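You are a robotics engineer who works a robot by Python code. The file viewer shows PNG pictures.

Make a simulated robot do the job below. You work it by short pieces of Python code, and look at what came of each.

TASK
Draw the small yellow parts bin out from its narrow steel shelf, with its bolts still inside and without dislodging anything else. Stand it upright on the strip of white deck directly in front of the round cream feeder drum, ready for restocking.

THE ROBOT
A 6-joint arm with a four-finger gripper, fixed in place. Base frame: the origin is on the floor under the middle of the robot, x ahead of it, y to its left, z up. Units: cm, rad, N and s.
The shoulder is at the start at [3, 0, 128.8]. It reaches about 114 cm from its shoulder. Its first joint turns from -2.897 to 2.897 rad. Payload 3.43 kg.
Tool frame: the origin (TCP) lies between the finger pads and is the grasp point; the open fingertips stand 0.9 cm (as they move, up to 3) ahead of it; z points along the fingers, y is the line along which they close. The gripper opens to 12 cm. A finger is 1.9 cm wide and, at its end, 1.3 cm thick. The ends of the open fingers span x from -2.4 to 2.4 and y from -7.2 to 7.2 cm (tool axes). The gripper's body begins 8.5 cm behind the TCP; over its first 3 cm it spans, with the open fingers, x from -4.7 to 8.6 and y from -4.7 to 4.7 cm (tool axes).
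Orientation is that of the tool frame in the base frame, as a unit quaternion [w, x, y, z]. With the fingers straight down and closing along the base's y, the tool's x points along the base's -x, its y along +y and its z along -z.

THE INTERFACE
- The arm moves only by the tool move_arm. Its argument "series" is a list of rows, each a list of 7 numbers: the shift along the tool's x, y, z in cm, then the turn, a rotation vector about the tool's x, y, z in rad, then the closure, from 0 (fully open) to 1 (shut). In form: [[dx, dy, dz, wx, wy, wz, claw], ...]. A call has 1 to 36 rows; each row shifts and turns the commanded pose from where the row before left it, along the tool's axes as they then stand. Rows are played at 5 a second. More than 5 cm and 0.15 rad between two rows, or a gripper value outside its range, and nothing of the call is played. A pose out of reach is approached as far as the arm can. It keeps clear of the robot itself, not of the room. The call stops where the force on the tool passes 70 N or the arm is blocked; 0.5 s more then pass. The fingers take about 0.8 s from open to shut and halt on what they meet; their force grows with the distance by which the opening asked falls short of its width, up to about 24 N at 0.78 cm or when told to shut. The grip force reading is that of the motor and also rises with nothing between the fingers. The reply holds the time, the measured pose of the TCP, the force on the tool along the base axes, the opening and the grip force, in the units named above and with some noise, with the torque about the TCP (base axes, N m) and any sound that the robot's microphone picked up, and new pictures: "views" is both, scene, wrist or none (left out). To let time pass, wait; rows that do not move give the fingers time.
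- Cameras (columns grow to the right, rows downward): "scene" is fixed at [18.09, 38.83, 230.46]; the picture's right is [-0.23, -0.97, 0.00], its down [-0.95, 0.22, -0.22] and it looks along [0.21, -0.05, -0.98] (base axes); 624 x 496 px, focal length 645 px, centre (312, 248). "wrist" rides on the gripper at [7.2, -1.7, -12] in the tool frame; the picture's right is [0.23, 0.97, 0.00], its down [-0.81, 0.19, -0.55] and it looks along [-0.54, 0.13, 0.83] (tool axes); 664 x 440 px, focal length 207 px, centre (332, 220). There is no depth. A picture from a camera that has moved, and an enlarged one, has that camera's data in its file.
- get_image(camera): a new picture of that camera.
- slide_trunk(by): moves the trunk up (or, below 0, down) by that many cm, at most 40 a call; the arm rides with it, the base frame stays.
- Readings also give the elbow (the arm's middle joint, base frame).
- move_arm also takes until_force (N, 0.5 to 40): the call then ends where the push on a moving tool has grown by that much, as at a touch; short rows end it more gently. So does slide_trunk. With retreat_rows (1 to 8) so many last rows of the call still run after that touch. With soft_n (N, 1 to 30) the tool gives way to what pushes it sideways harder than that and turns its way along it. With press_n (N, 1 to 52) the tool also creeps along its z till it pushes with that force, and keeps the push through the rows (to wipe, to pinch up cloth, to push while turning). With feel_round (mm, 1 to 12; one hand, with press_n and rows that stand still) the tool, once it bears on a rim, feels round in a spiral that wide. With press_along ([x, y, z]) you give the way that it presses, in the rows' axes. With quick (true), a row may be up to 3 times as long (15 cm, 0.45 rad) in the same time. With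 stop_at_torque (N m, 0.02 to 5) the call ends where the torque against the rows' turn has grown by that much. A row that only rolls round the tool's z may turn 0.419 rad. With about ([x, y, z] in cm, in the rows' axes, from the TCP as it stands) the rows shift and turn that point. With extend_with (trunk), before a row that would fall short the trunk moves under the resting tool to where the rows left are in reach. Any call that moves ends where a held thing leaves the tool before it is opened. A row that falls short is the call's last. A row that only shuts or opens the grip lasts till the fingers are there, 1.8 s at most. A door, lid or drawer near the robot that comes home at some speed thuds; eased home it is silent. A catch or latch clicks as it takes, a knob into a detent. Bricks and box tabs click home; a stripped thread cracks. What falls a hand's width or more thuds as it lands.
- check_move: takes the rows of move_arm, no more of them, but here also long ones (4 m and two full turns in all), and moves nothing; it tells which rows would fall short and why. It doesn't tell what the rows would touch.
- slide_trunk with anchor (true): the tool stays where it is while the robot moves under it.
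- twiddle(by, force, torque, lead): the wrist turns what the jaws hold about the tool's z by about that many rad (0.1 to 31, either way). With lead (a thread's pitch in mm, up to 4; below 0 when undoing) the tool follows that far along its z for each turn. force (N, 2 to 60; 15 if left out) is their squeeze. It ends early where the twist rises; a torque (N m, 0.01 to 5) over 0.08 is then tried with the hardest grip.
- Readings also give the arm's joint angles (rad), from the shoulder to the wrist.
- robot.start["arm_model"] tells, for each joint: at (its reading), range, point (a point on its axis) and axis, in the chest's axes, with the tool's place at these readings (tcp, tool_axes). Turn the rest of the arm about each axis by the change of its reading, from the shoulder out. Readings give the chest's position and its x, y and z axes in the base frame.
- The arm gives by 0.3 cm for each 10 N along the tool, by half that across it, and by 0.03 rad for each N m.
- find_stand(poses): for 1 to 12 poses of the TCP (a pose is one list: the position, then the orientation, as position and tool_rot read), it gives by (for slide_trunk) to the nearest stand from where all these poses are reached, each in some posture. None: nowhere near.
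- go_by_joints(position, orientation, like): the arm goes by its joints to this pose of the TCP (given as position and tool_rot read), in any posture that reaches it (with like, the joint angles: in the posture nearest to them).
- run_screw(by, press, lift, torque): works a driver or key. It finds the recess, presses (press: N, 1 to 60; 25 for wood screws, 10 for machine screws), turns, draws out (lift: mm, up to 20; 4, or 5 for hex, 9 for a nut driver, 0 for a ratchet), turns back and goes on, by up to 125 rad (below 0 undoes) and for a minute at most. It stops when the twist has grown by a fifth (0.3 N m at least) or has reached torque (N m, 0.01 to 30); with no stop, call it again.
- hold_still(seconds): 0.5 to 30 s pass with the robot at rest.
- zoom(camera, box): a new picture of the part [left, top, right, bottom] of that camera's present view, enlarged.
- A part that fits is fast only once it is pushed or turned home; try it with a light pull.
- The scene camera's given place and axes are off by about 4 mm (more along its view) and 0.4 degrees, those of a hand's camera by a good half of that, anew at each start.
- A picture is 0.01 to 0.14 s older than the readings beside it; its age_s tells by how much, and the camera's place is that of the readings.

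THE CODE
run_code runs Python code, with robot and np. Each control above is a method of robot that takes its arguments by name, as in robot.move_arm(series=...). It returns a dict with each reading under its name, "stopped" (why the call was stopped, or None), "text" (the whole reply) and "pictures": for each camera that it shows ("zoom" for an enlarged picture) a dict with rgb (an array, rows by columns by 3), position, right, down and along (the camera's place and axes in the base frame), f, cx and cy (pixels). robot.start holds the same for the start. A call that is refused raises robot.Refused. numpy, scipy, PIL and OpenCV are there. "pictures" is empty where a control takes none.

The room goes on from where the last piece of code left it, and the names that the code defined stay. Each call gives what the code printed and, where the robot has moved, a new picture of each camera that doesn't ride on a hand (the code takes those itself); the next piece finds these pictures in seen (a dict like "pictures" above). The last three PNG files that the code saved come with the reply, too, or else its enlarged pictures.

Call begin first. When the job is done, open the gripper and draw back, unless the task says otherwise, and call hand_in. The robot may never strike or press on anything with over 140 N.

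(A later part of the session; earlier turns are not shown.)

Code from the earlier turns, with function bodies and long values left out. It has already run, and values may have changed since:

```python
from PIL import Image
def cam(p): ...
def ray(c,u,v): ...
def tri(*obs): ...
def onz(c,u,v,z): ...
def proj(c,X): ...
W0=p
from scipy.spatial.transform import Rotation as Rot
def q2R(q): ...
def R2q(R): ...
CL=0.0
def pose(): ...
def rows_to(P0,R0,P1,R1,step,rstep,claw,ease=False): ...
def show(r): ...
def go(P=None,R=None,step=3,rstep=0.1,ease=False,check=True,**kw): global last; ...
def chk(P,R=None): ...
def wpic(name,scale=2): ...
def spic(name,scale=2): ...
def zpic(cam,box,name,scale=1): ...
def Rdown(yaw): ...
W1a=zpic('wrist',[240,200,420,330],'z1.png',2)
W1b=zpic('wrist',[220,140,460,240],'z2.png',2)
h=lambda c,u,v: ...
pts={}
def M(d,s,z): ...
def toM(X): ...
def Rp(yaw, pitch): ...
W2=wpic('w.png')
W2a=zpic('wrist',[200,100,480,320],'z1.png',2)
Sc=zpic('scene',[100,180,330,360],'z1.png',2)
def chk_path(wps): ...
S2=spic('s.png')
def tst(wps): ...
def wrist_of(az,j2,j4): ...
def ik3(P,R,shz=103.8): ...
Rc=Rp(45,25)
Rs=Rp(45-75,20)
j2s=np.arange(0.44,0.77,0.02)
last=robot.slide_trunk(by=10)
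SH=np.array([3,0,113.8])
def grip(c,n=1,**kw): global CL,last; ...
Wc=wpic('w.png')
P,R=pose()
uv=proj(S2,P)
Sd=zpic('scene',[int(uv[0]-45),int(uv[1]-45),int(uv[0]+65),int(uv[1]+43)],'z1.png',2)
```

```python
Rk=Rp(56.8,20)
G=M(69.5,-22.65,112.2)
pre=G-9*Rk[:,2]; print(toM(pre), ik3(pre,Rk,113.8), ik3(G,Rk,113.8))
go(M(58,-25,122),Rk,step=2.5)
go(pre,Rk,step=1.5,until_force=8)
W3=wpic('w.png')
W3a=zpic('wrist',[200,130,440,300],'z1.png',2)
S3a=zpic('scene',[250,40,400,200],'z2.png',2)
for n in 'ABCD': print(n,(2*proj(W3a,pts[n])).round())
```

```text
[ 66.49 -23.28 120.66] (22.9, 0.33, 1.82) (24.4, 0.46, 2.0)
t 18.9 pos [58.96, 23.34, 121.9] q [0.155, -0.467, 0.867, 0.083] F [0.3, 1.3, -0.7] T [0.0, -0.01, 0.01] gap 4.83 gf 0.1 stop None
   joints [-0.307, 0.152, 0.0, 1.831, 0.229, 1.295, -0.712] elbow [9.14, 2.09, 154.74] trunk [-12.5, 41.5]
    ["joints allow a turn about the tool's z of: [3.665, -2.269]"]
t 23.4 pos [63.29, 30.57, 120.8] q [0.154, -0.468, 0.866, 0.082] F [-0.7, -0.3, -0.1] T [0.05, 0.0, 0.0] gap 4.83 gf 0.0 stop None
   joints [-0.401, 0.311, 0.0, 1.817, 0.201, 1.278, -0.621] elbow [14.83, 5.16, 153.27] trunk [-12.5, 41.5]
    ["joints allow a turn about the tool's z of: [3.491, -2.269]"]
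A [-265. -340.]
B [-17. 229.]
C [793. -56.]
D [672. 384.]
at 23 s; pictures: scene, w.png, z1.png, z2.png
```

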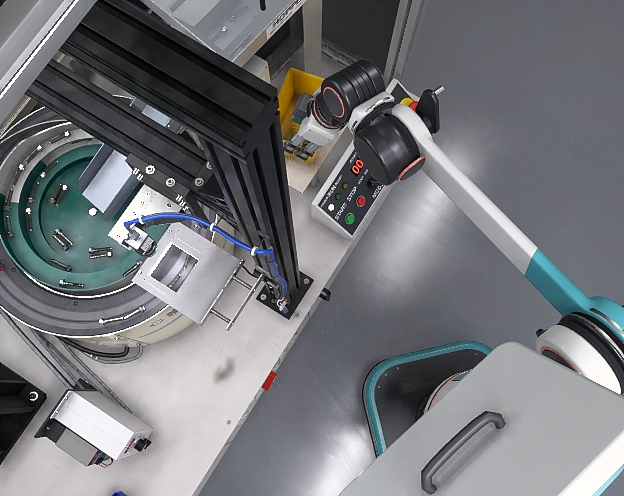

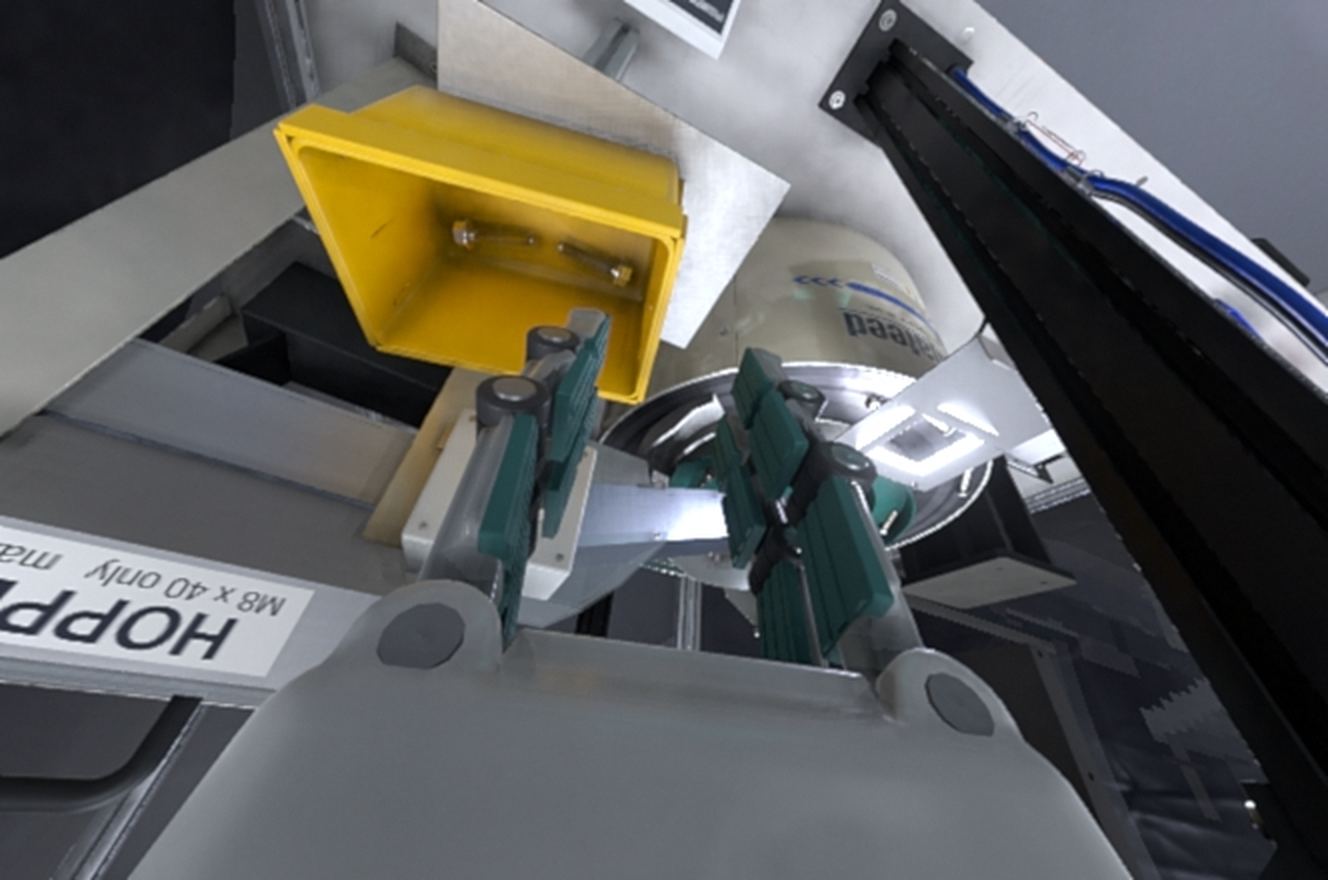

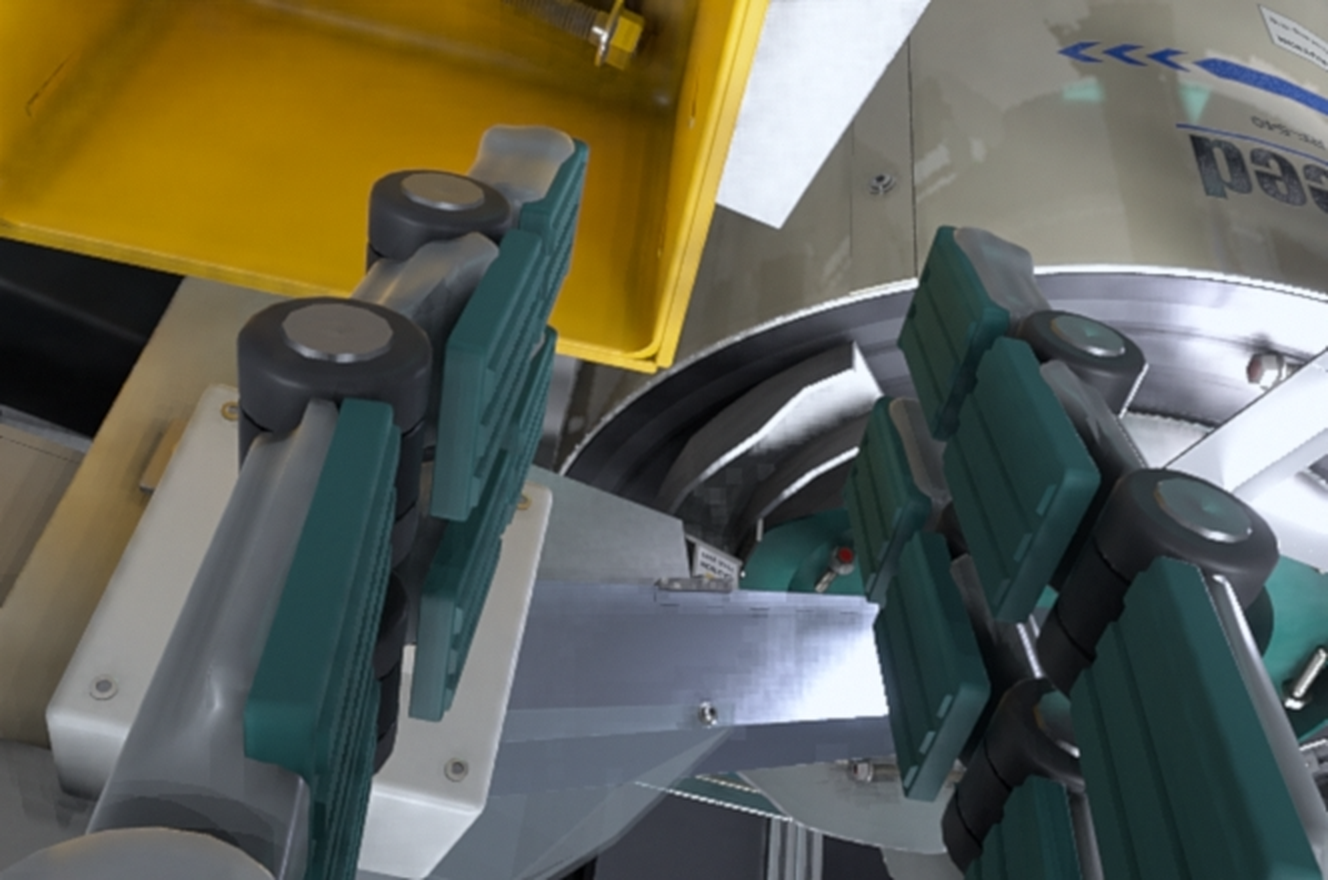

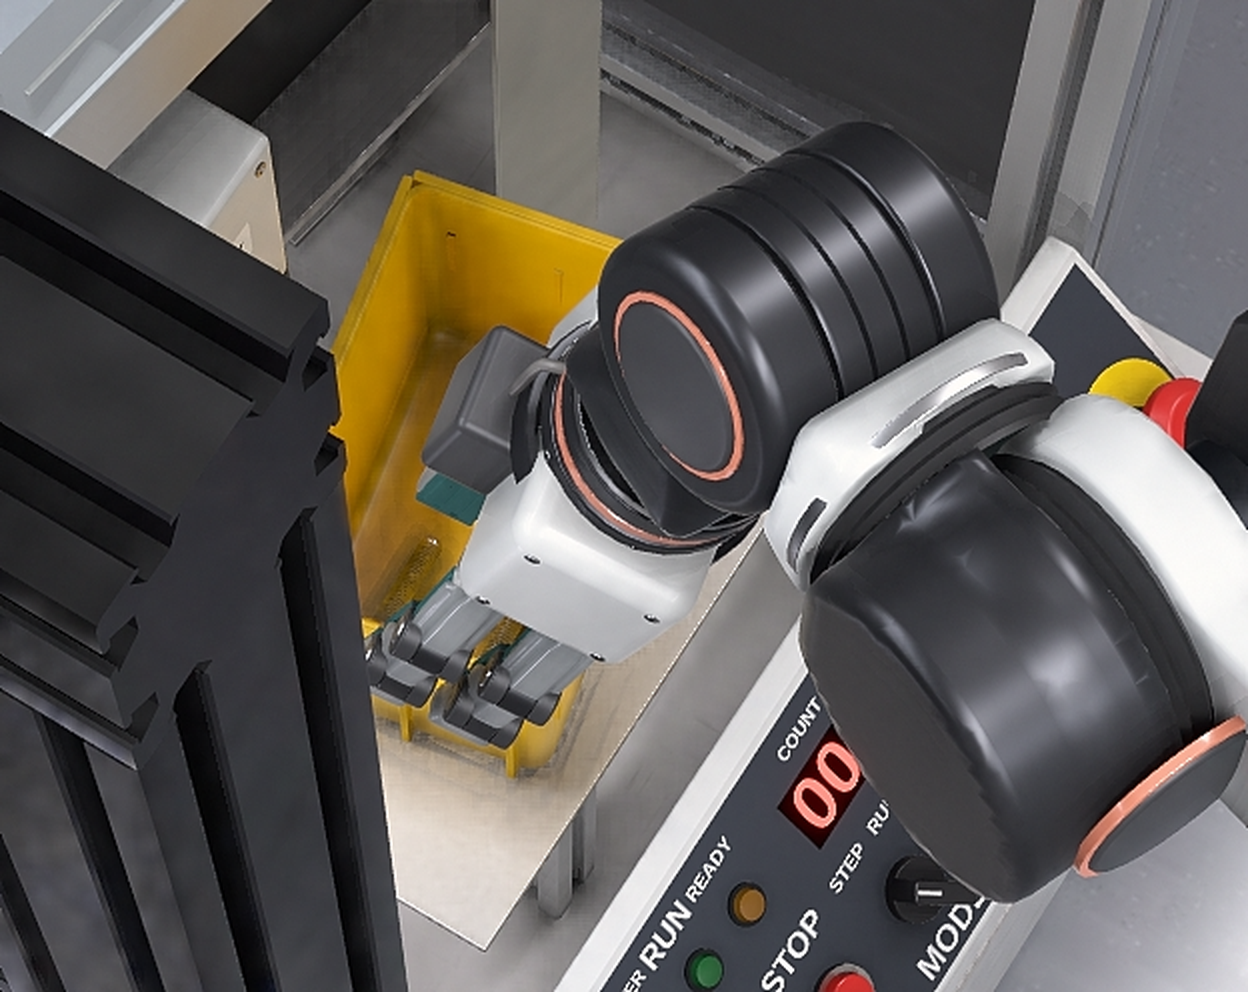

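```python
obsd={
 'A':[h(W0,517,581),h(W1a,297,643),h(W2a,497,158),h(W3,275,129)],
 'B':[h(W0,583,619),h(W1a,396,799),h(W2a,560,252),h(W3,375,349)],
 'C':[h(W0,603,520),h(W1a,698,577),h(W2a,809,173),h(W3,686,234)],
 'D':[h(W0,667,567),h(W1a,759,748),h(W2a,814,271),h(W3a,668,372)],
 'shelfBL':[h(W1a,826,589),h(W0,696,512),h(W3,684,348)],
 'shelfFL':[h(W1a,835,376),h(W0,643,444),h(W3,790,186)]}
for n,o in obsd.items():
    X,e=tri(*o); pts[n]=X; print(n,toM(X),e)
for n,u,v in [('A',275,129),('B',375,349),('C',686,234),('D',642,404)]:
    print(n,toM(onz(W3,u/2,v/2,113.0)))
P,R=pose()
for n in 'ABCD': print(n,(R.T@(pts[n]-P)).round(2))
W3b=zpic('wrist',[260,70,400,220],'z1.png',2)
```

```text
A [ 67.45 -38.7  112.69] [0.14, 0.38, 0.39, 0.32]
B [ 78.09 -36.57 112.61] [0.09, 0.35, 0.27, 0.26]
C [ 64.52 -23.53 112.43] [0.37, 0.36, 0.37, 0.45]
D [ 74.89 -21.32 112.61] [0.25, 0.36, 0.45, 0.23]
shelfBL [ 76.73 -17.88 103.7 ] [0.28, 0.07, 0.35]
shelfFL [ 63.32 -17.9  103.8 ] [0.19, 0.17, 0.35]
A [ 67.05 -38.73 113.  ]
B [ 77.37 -36.51 113.  ]
C [ 63.8  -23.86 113.  ]
D [ 74.2  -21.59 113.  ]
A [  4.78 -15.44   6.92]
B [ -5.38 -15.52  10.73]
C [4.66 0.01 7.21]
D [-5.37  0.06 10.69]
at 23 s; pictures: z1.png
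```

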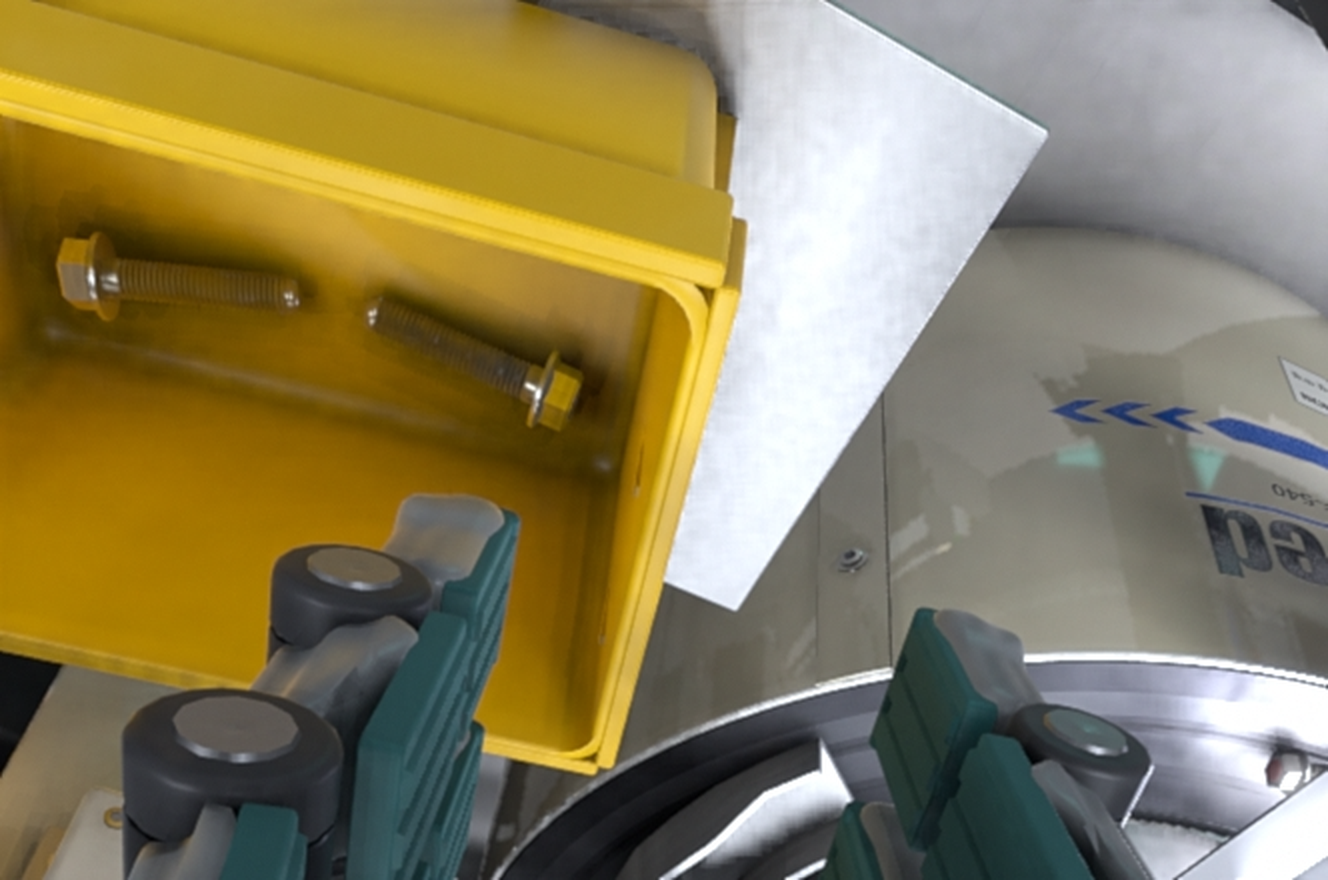

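```python
G=M(69.65,-22.75,111.8)
go(G-4*Rk[:,2],Rk,step=1.0,until_force=4)
go(G,Rk,step=0.6,until_force=4)
W4=wpic('w.png')
P,R=pose(); print(toM(P))
S4a=zpic('scene',[260,70,370,190],'z2.png',2)
```

```text
t 26.1 pos [64.8, 31.92, 115.56] q [0.15, -0.469, 0.866, 0.085] F [-0.6, -0.2, 0.7] T [-0.01, 0.0, -0.03] gap 4.83 gf 0.1 stop None
   joints [-0.408, 0.398, 0.0, 1.925, 0.202, 1.285, -0.613] elbow [17.71, 6.64, 151.88] trunk [-12.5, 41.5]
    ["joints allow a turn about the tool's z of: [3.491, -2.269]"]
t 28.0 pos [65.29, 33.25, 111.73] q [0.153, -0.469, 0.866, 0.082] F [-0.2, -0.4, -0.2] T [-0.02, 0.02, 0.0] gap 4.83 gf 0.0 stop None
   joints [-0.428, 0.449, 0.0, 2.007, 0.192, 1.276, -0.595] elbow [19.55, 7.63, 151.8] trunk [-12.5, 41.5]
    ["joints allow a turn about the tool's z of: [3.491, -2.269]"]
[ 69.68 -22.66 111.73]
at 28 s; pictures: scene, w.png, z2.png
```

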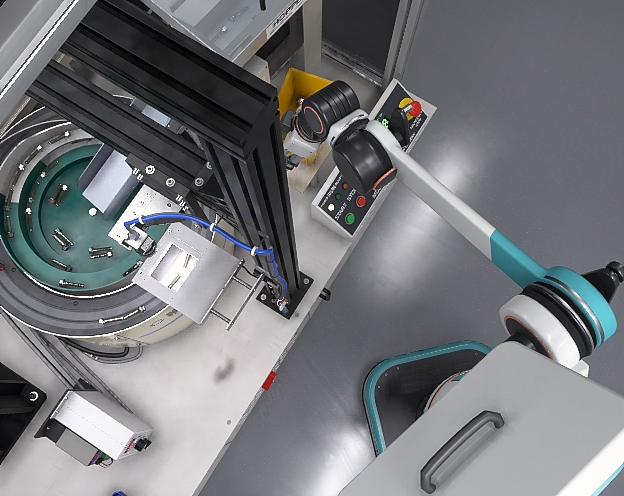

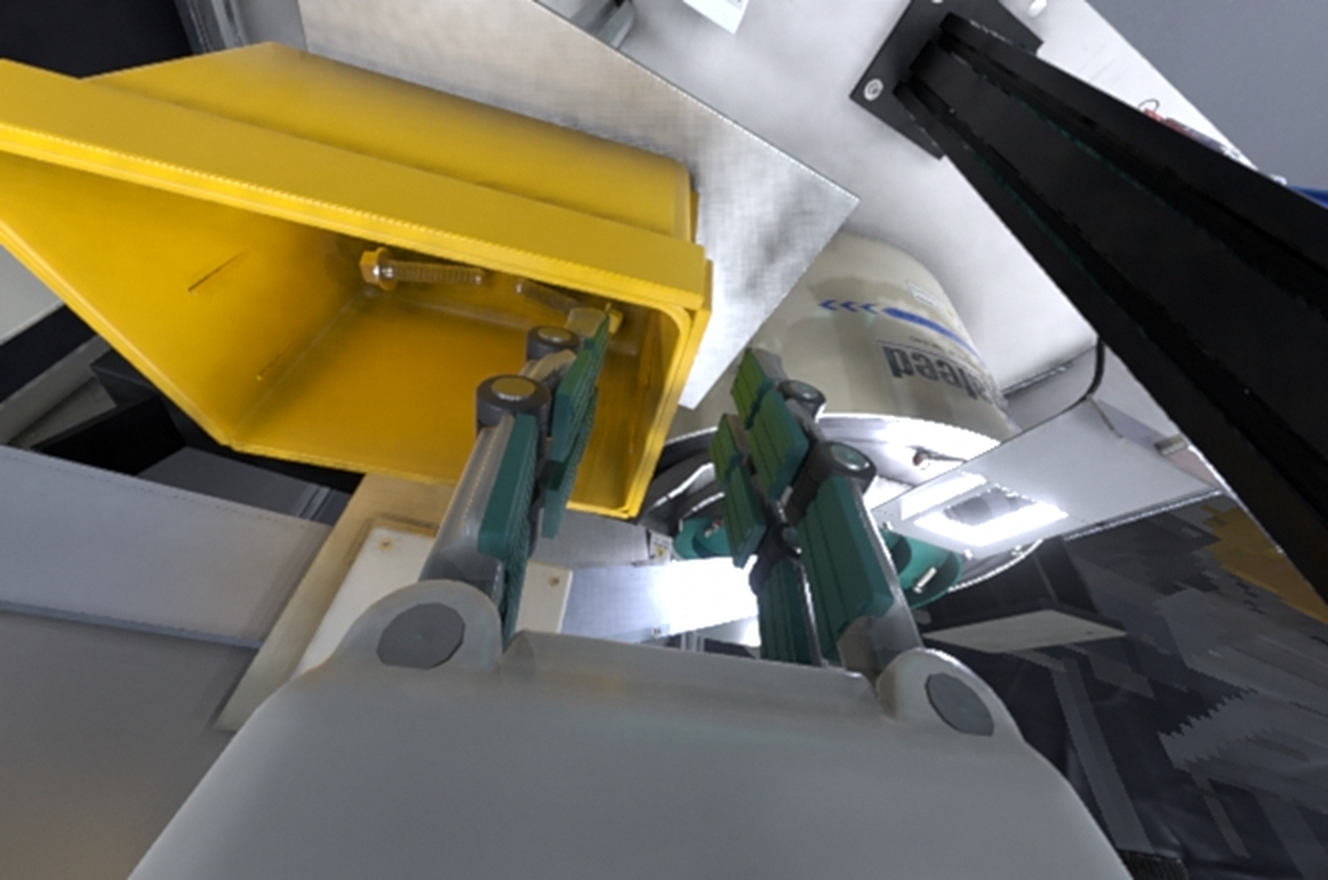

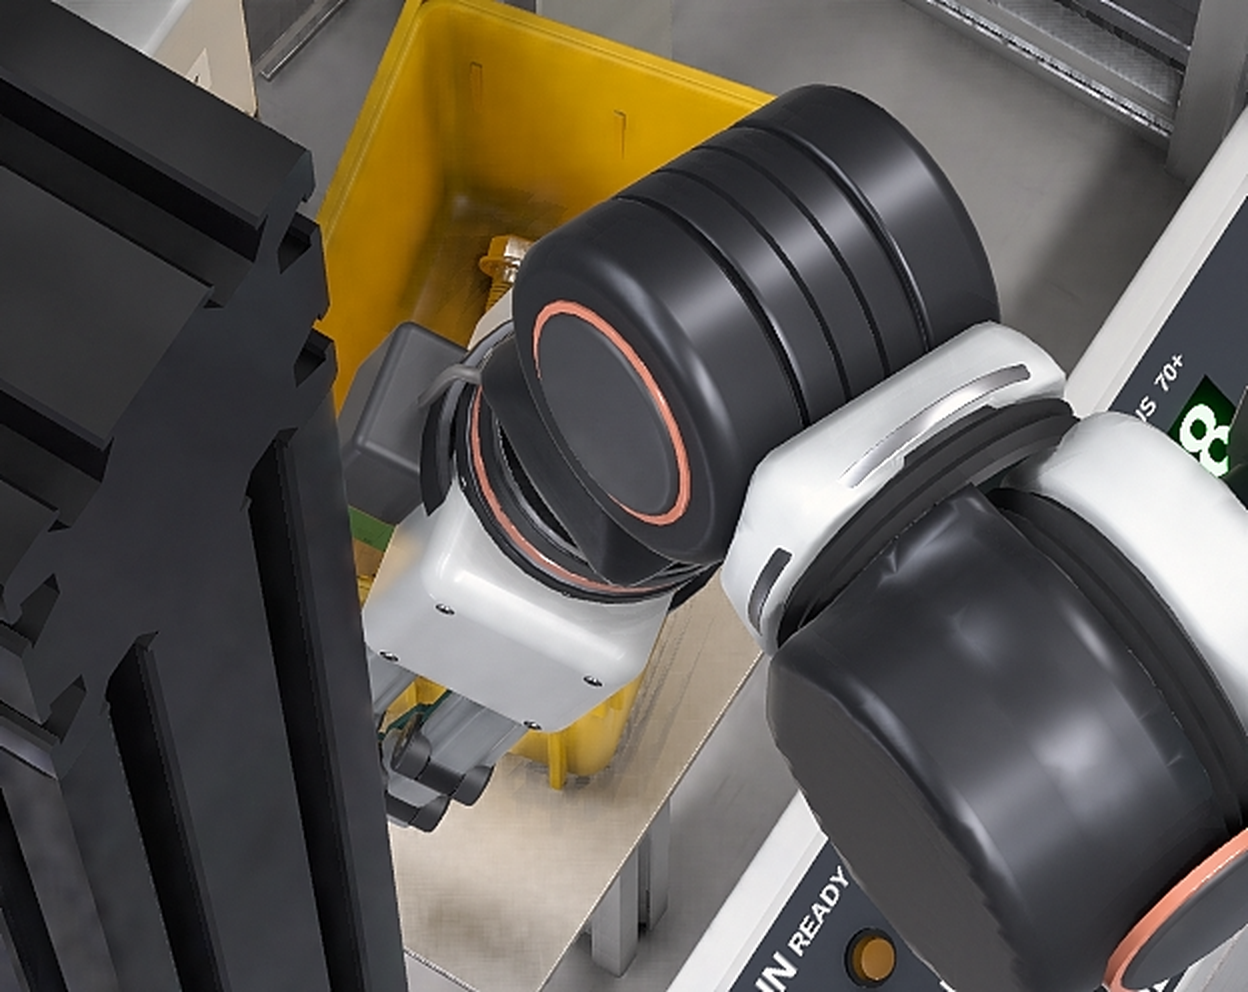

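```python
for n,o in {'C':[h(W3,686,234),h(W4,709,308),h(W2a,809,173)],'D':[h(W3a,668,372),h(W4,638,517),h(W2a,814,271)]}.items():
    X,e=tri(*o); print(n,toM(X),e,(R.T@(X-P)).round(2))
def Wpose(dw,sw,zw,phi,pitch=20):
    Rr=Rp(45+phi,pitch); return M(dw,sw,zw)+24.3*Rr[:,2],Rr
def Jpose(az,j2,j4,phi):
    Rr=Rp(45+phi,20); return wrist_of(np.radians(az),j2,j4)+24.3*Rr[:,2],Rr
route=[(G+[0,0,2],Rk),Wpose(43,-27,136.6,11.8),Wpose(41,-26,128,-35),Jpose(20,0.62,2.84,-80),Jpose(33,0.6,2.87,-80),Jpose(45,0.58,2.87,-80),Jpose(55,0.62,2.87,-80),Jpose(66,0.68,2.86,-80),Jpose(78,0.76,2.85,-70),Jpose(78,0.76,2.85,-35),Jpose(78,0.76,2.85,0),(M(62,23,83),Rp(45,20)),(M(62,21.5,77),Rp(45,20))]
def corners(P,R):
    f=np.array([R[0,2],R[1,2],0]);f/=np.linalg.norm(f); l=np.array([-f[1],f[0],0])
    return np.array([toM(P+a*f+b*l) for a in(-5.4,5.4) for b in (0.3,-15.3)])
for Pp,Rr in route:
    c=corners(Pp,Rr); print(toM(Pp),'wrist',toM(Pp-24.3*Rr[:,2]),ik3(Pp,Rr,113.8),'bin d',c[:,0].min(),c[:,0].max(),'s',c[:,1].min(),c[:,1].max())
P0,R0=pose(); rows=[]
for Pp,Rr in route:
    rows+=rows_to(P0,R0,Pp,Rr,30,0.9,CL); P0,R0=Pp,Rr
print(len(rows),robot.check_move(series=rows)['text'])
```

```text
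C [ 64.4  -23.57 112.09] [0.19, 0.19, 0.2] [ 4.91  0.18 -2.17]
D [ 75.23 -21.19 112.18] [0.17, 0.21, 0.2] [-5.54  0.29  1.54]
[ 69.65 -22.75 113.8 ] wrist [ 61.51 -24.45 136.63] (24.4, 0.45, 1.96) bin d 64.3 78.06 s -38.83 -21.35
[ 51.14 -25.3  113.77] wrist [ 43.  -27.  136.6] (13.7, 0.1, 2.08) bin d 45.79 59.55 s -41.38 -23.9
[ 47.81 -30.77 105.17] wrist [ 41. -26. 128.] (13.4, 0.19, 2.34) bin d 34.61 52.4 s -46.4 -27.42
[ 44.87 -29.57  88.16] wrist [ 43.43 -21.38 110.99] (20.0, 0.62, 2.84) bin d 28.87 46.1 s -37.54 -24.2
[ 46.4  -19.41  88.31] wrist [ 44.95 -11.23 111.14] (33.0, 0.6, 2.87) bin d 30.39 47.63 s -27.39 -14.04
[ 46.66 -10.31  88.77] wrist [ 45.22  -2.12 111.6 ] (45.0, 0.58, 2.87) bin d 30.66 47.9 s -18.28 -4.94
[47.36 -2.58 87.83] wrist [ 45.92   5.6  110.66] (55.0, 0.62, 2.87) bin d 31.36 48.59 s -10.56 2.79
[47.28  6.48 86.42] wrist [ 45.84  14.66 109.26] (66.0, 0.68, 2.86) bin d 31.28 48.52 s -1.5 11.85
[46.64 17.14 84.34] wrist [ 43.8   24.95 107.17] (78.0, 0.76, 2.85) bin d 30.42 48.77 s 6.83 22.31
[50.61 20.18 84.34] wrist [ 43.8   24.95 107.17] (78.0, 0.76, 2.85) bin d 37.41 55.21 s 4.55 23.52
[52.11 24.95 84.34] wrist [ 43.8   24.95 107.17] (78.0, 0.76, 2.85) bin d 46.71 57.51 s 9.65 25.25
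[62. 23. 83.] wrist [ 53.69  23.   105.83] (71.0, 0.86, 2.72) bin d 56.6 67.4 s 7.7 23.3
[62.  21.5 77. ] wrist [53.69 21.5  99.83] (69.6, 1.0, 2.83) bin d 56.6 67.4 s 6.2 21.8
13 every row is in reach
at 28 s; pictures: scene
```

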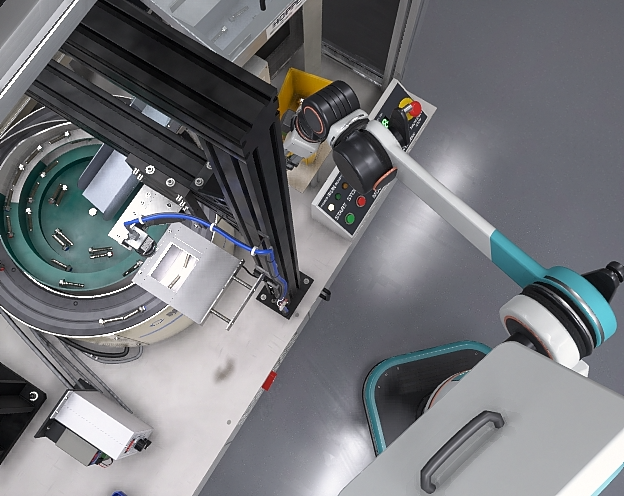

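```python
from PIL import ImageDraw
P,R=pose(); w=P-24.3*R[:,2]; az=-last['joint angles'][0]; e=np.array([np.cos(az),np.sin(az),0]); a=np.cross(R[:,2],e); a/=np.linalg.norm(a); up=np.cross(a,e)
if up[2]<0: up=-up
print(a,e,up)
S5=zpic('scene',[280,60,450,210],'z1.png',2)
im=Image.open('z1.png'); dr=ImageDraw.Draw(im)
def circ(c,u,v,r,col):
    pp=[tuple(2*proj(S5,c+r*(np.cos(t)*u+np.sin(t)*v))) for t in np.linspace(0,2*np.pi,40)]; dr.line(pp,fill=col,width=2)
for t in range(-4,12,2):
    q=2*proj(S5,w+a*t); dr.ellipse([q[0]-4,q[1]-4,q[0]+4,q[1]+4],fill='lime'); dr.text((q[0]+5,q[1]),str(t),fill='lime')
for t in (-2,0,6,8): circ(w+a*t,e,up,3.8,'cyan' if t<1 else 'red')
for t in range(2,22,2):
    q=2*proj(S5,w-e*t); dr.ellipse([q[0]-4,q[1]-4,q[0]+4,q[1]+4],fill='yellow'); dr.text((q[0]+5,q[1]),str(t),fill='yellow')
im.save('z1.png')
```

```text
[ 0.40750387 -0.89325201 -0.18984582] [0.90979767 0.41505204 0.        ] [ 0.0787959  -0.17272129  0.98181391]
at 28 s; pictures: z1.png
```

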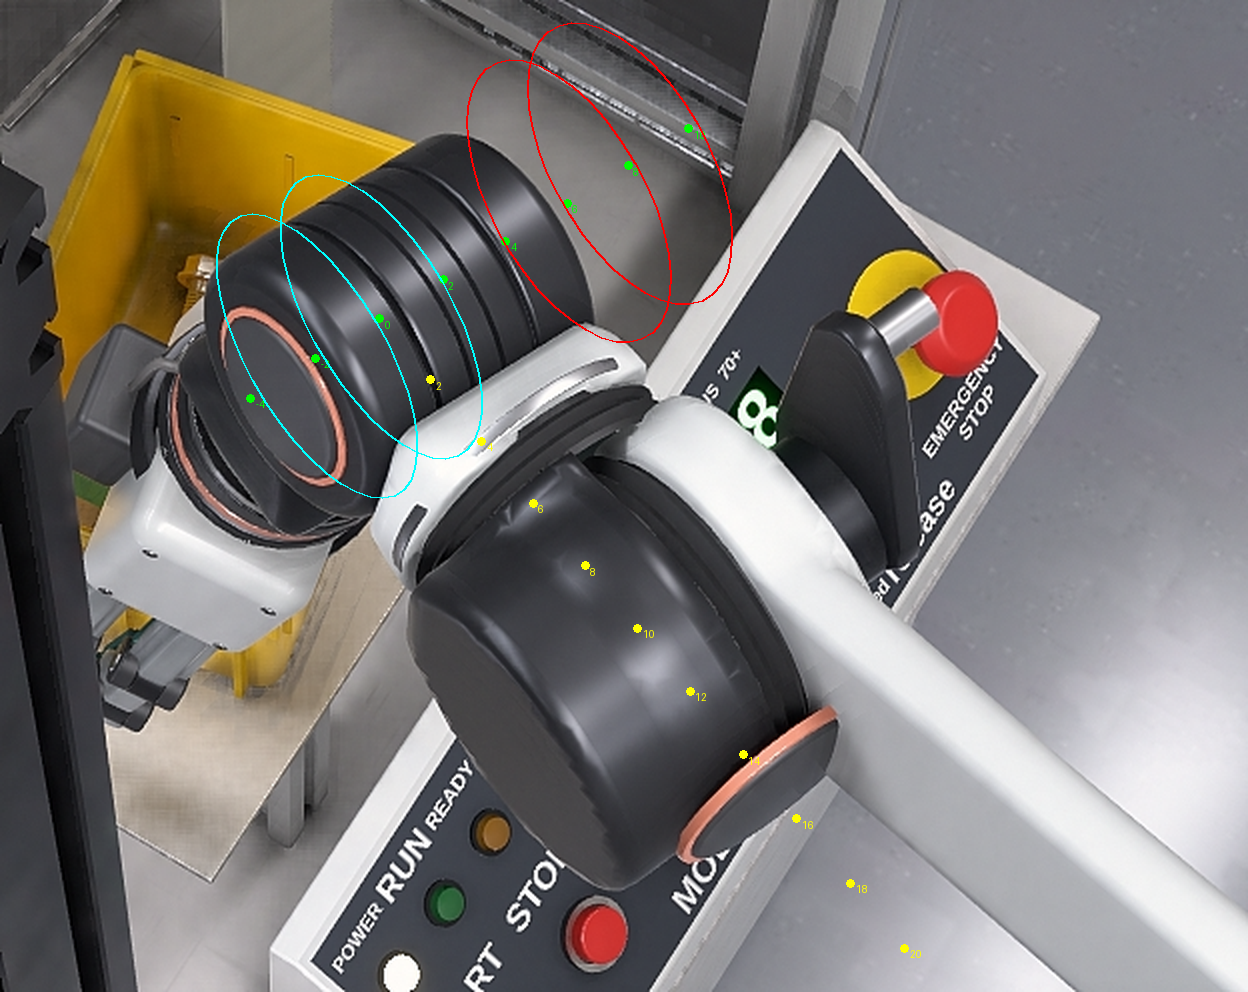

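```python
G=M(69.8,-22.66,111.35)
go(G,Rk,step=0.3,until_force=4)
F0=robot.hold_still(seconds=1.5); print(F0['text'])
rows=[[0,0,0,0,0,0,c] for c in (0.68,0.76,0.82,0.87,0.9,0.93,0.96,1.0,1.0,1.0,1.0)]
CL=1.0
last=robot.move_arm(series=rows); show(last)
W5=wpic('w.png')
```

```text
t 28.7 pos [65.23, 33.25, 111.51] q [0.152, -0.469, 0.866, 0.083] F [-0.1, 0.2, -0.2] T [0.0, -0.01, 0.03] gap 4.83 gf 0.0 stop None
   joints [-0.428, 0.454, 0.0, 2.012, 0.192, 1.276, -0.595] elbow [19.74, 7.58, 150.89] trunk [-12.5, 41.5]
    ["joints allow a turn about the tool's z of: [3.491, -2.269]"]
clock: 30.2
position: [65.23, 33.25, 111.52]
tool_rot: [0.152, -0.469, 0.866, 0.083]
contact_force: [0.3, -0.1, -0.8]
mean force: [-0.17, -0.05, 0.09]
ft_torque: [0.02, 0.02, -0.04]
finger_gap: 4.83
gripper_force: 0.0
joint angles: [-0.428, 0.454, 0.0, 2.012, 0.192, 1.276, -0.595]
elbow: [19.74, 7.58, 150.89]
trunk travel left (down, up): [-12.5, 41.5]
chest position: [0.2, 0.13, 113.6]
chest axes: [[1.0, 0.0, -0.003], [0.0, 1.0, -0.0019], [0.003, 0.0019, 1.0]]
t 33.8 pos [65.23, 33.25, 111.51] q [0.157, -0.47, 0.865, 0.075] F [0.9, -1.1, 1.1] T [-0.31, -0.41, -0.06] gap 0.31 gf 21.1 stop None
   joints [-0.433, 0.45, 0.0, 2.016, 0.176, 1.265, -0.59] elbow [19.37, 7.3, 151.09] trunk [-12.5, 41.5]
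    ['mean force: [0.19, -0.34, 0.58]', "joints allow a turn about the tool's z of: [3.491, -2.269]"]
at 34 s; pictures: scene, w.png
```

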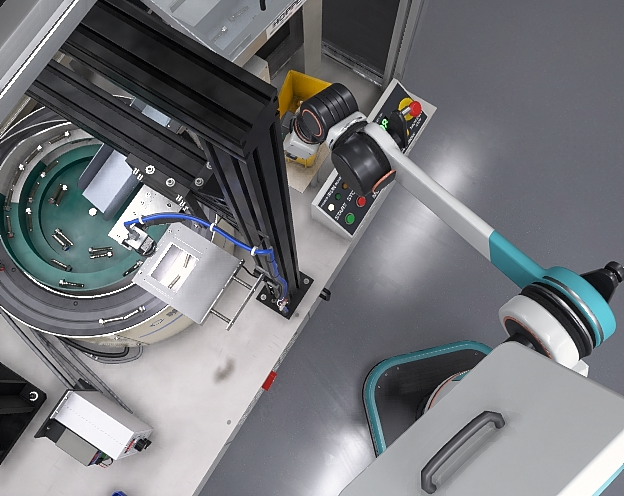

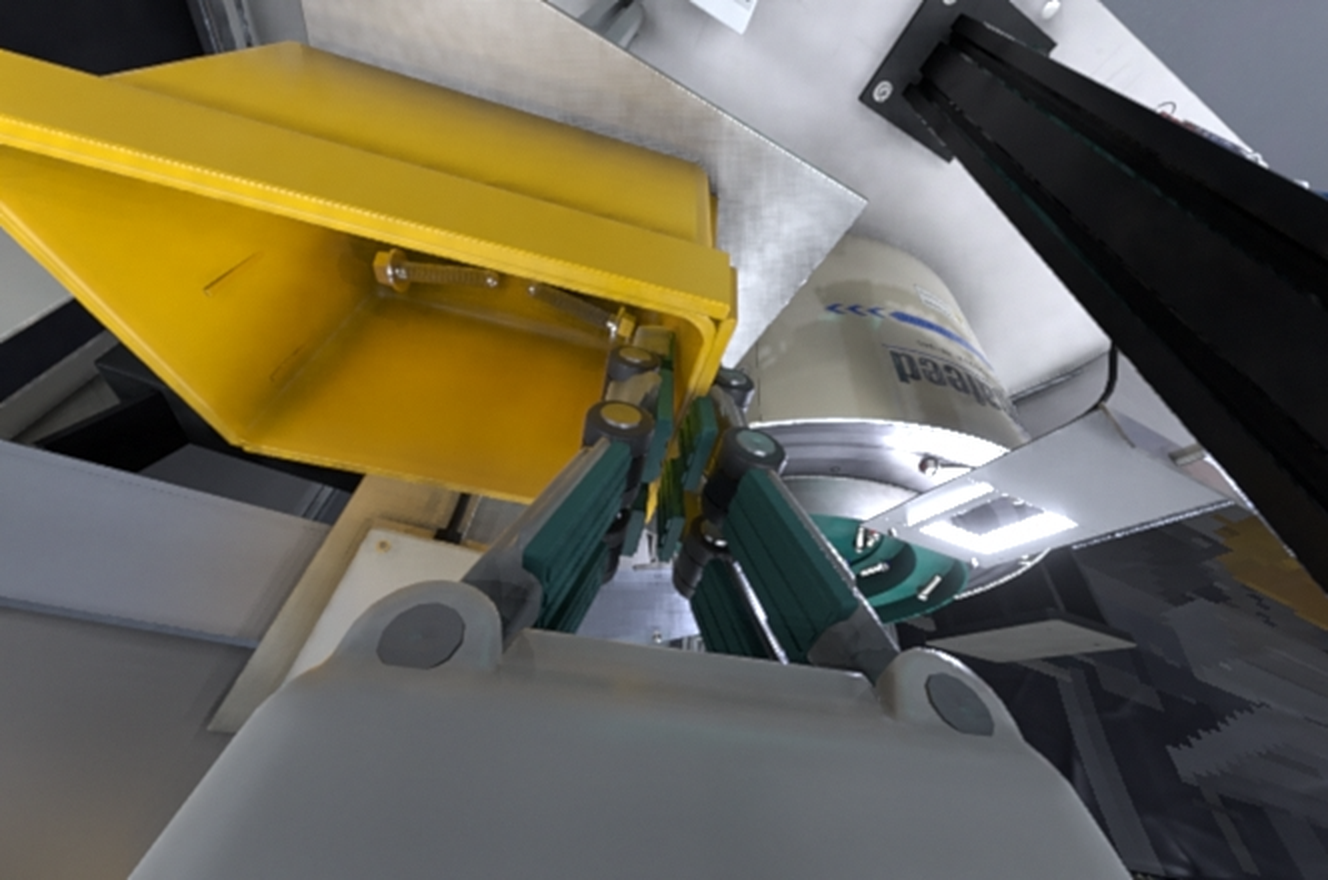

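```python
P,R=pose()
go(P+[0,0,2.0],None,step=0.3)
last=robot.hold_still(seconds=1.5); show(last)
W6=wpic('w.png')
S6=zpic('scene',[260,50,380,200],'z1.png',2)
```

```text
t 35.7 pos [65.38, 33.29, 113.45] q [0.151, -0.47, 0.866, 0.083] F [-0.3, 0.8, -1.9] T [0.06, 0.09, 0.05] gap 0.31 gf 20.9 stop None
   joints [-0.426, 0.436, 0.0, 1.967, 0.194, 1.278, -0.595] elbow [19.14, 7.47, 151.49] trunk [-12.5, 41.5]
    ["joints allow a turn about the tool's z of: [3.491, -2.269]"]
t 37.2 pos [65.37, 33.29, 113.47] q [0.151, -0.47, 0.866, 0.083] F [-0.9, 0.5, -2.7] T [0.07, 0.07, -0.03] gap 0.31 gf 21.0 stop None
   joints [-0.426, 0.435, 0.0, 1.967, 0.194, 1.278, -0.595] elbow [19.14, 7.47, 151.49] trunk [-12.5, 41.5]
    ['mean force: [0.2, 0.14, -1.92]']
at 37 s; pictures: scene, w.png, z1.png
```

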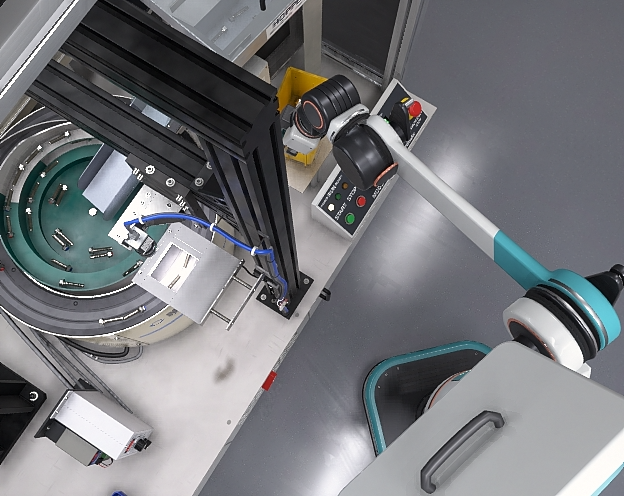

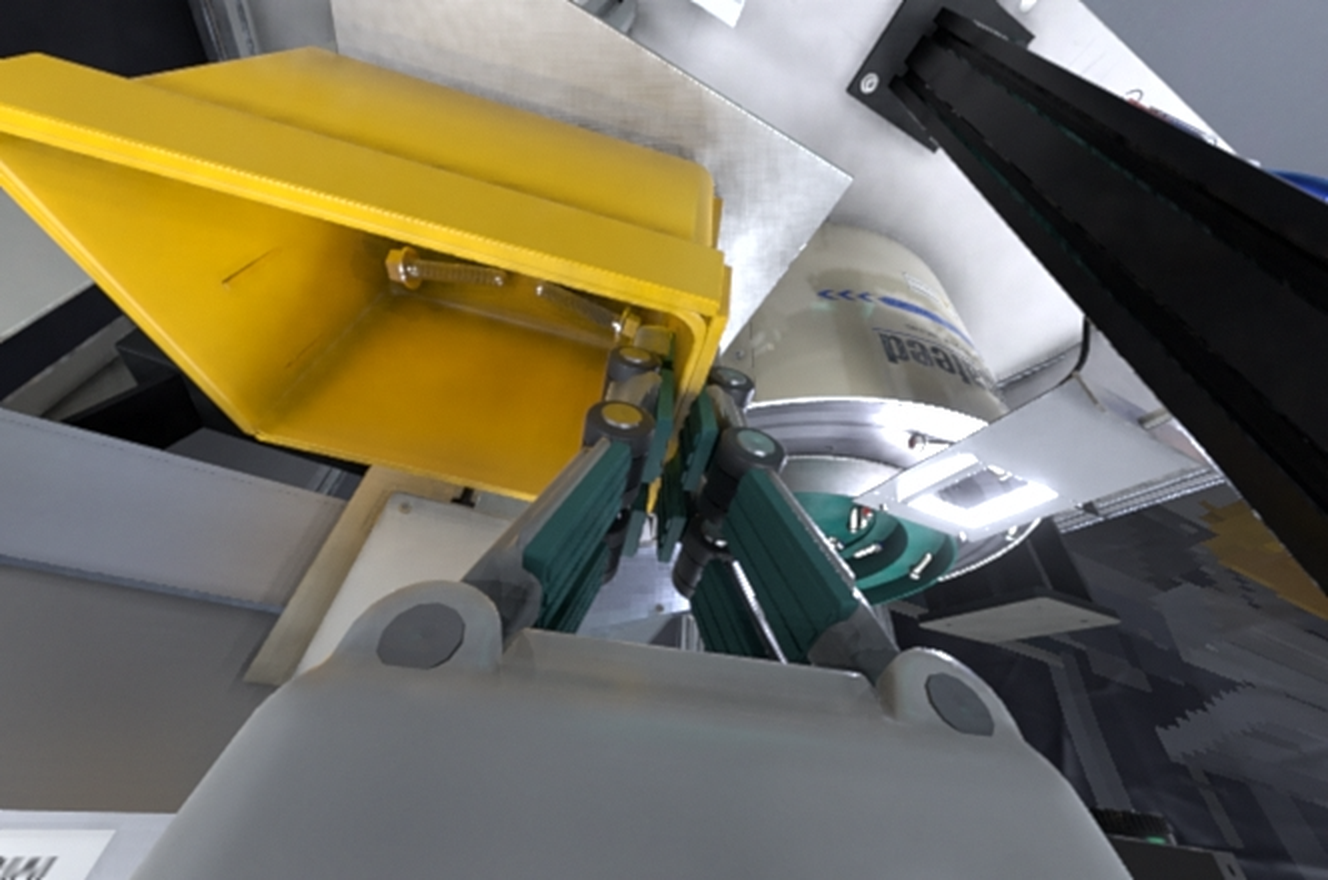

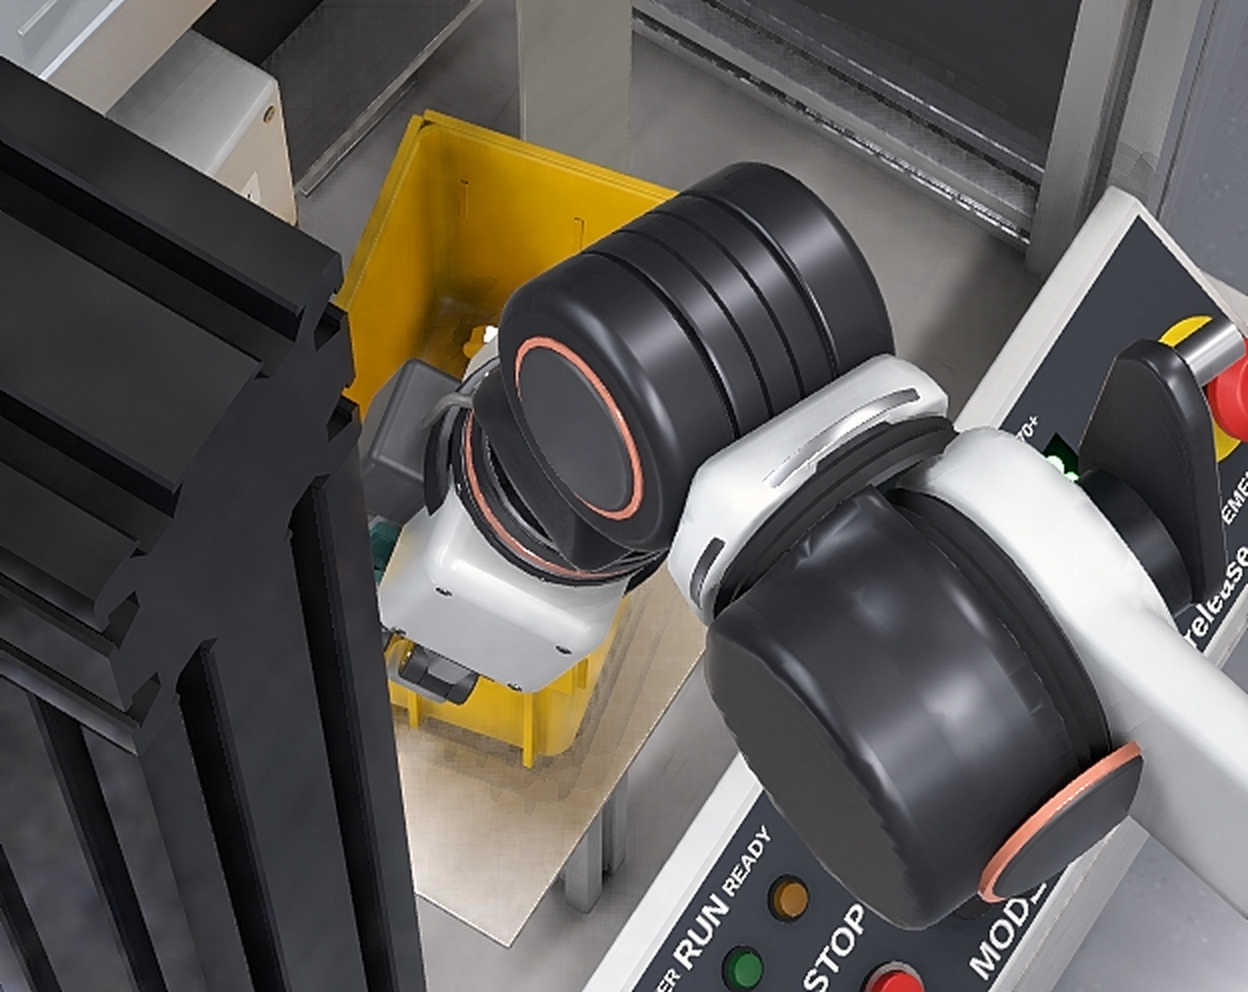

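```python
from scipy.optimize import least_squares
corr=[((228,447),(257,437),112.5),((2,60),(40,53),110.6),((275,42),(308,47),104.0),((701,308),(718,314),112.5),((703,244),(722,250),110.6),((683,163),(703,168),104.0),((377,268),(403,268),104.9),((190,292),(224,283),108.5)]
X4=np.array([onz(W4,a[0]/2,a[1]/2,zz) for a,b,zz in corr]); print([list(toM(x)) for x in X4])
U=np.array([b for a,b,zz in corr])/2
P,R=pose()
def res(p):
    Rr=Rot.from_rotvec(p[:3]).as_matrix(); Y=(X4-G)@Rr.T+G+p[3:]
    return (np.array([proj(W6,y) for y in Y])-U).ravel()
sol=least_squares(res,[0,0,0,0,0,2]); print(sol.x.round(3),np.abs(sol.fun).max())
f=np.array([np.cos(np.radians(56.8)),np.sin(np.radians(56.8)),0]); l=np.array([-f[1],f[0],0])
print('about facing',np.degrees(sol.x[:3]@f),'about left',np.degrees(sol.x[:3]@l),'yaw',np.degrees(sol.x[2]))
```

```text
[[np.float64(78.52), np.float64(-37.23), np.float64(112.5)], [np.float64(67.03), np.float64(-38.56), np.float64(110.6)], [np.float64(67.45), np.float64(-37.61), np.float64(104.0)], [np.float64(64.42), np.float64(-23.96), np.float64(112.5)], [np.float64(63.99), np.float64(-24.19), np.float64(110.6)], [np.float64(64.84), np.float64(-24.72), np.float64(104.0)], [np.float64(73.94), np.float64(-34.95), np.float64(104.9)], [np.float64(75.08), np.float64(-39.68), np.float64(108.5)]]
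[ 0.035  0.064  0.018 -0.407  0.054  2.242] 3.2247377138207582
about facing 4.179099726319219 about left 0.3305392337643573 yaw 1.0485049948229495
at 37 s; pictures: none, as the robot has not moved
```

```python
def Rb(phi,roll=-4.0): return Rot.from_euler('z',45+phi,degrees=True).as_matrix()@Rot.from_euler('x',roll,degrees=True).as_matrix()@Rp(0,20)
def Wpose(dw,sw,zw,phi):
    Rr=Rb(phi); return M(dw,sw,zw)+24.3*Rr[:,2],Rr
def Jpose(az,j2,j4,phi):
    Rr=Rb(phi); return wrist_of(np.radians(az),j2,j4)+24.3*Rr[:,2],Rr
P,R=pose()
go(M(69.3,-22.7,113.7),Rb(11.8),step=0.5,rstep=0.015)
go(M(52,-25,113.8),Rb(11.8),step=1.5,ease=True,until_force=6)
W7=wpic('w.png')
S7=zpic('scene',[270,60,470,250],'z1.png',2)
```

```text
t 38.8 pos [65.07, 32.91, 113.7] q [0.171, -0.47, 0.865, 0.05] F [0.3, -0.2, -2.2] T [0.07, 0.1, 0.01] gap 0.31 gf 21.0 stop None
   joints [-0.447, 0.405, 0.0, 1.979, 0.124, 1.232, -0.572] elbow [18.09, 7.1, 152.0] trunk [-12.5, 41.5]
    ["joints allow a turn about the tool's z of: [3.491, -2.443]"]
t 46.5 pos [54.5, 19.08, 113.96] q [0.169, -0.474, 0.862, 0.054] F [0.0, 0.1, -1.3] T [0.04, 0.14, 0.02] gap 0.31 gf 21.7 stop None
   joints [-0.274, 0.08, 0.0, 2.068, 0.187, 1.264, -0.759] elbow [6.12, 1.1, 155.01] trunk [-12.5, 41.5]
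    ["joints allow a turn about the tool's z of: [3.665, -2.094]"]
at 46 s; pictures: scene, w.png, z1.png
```

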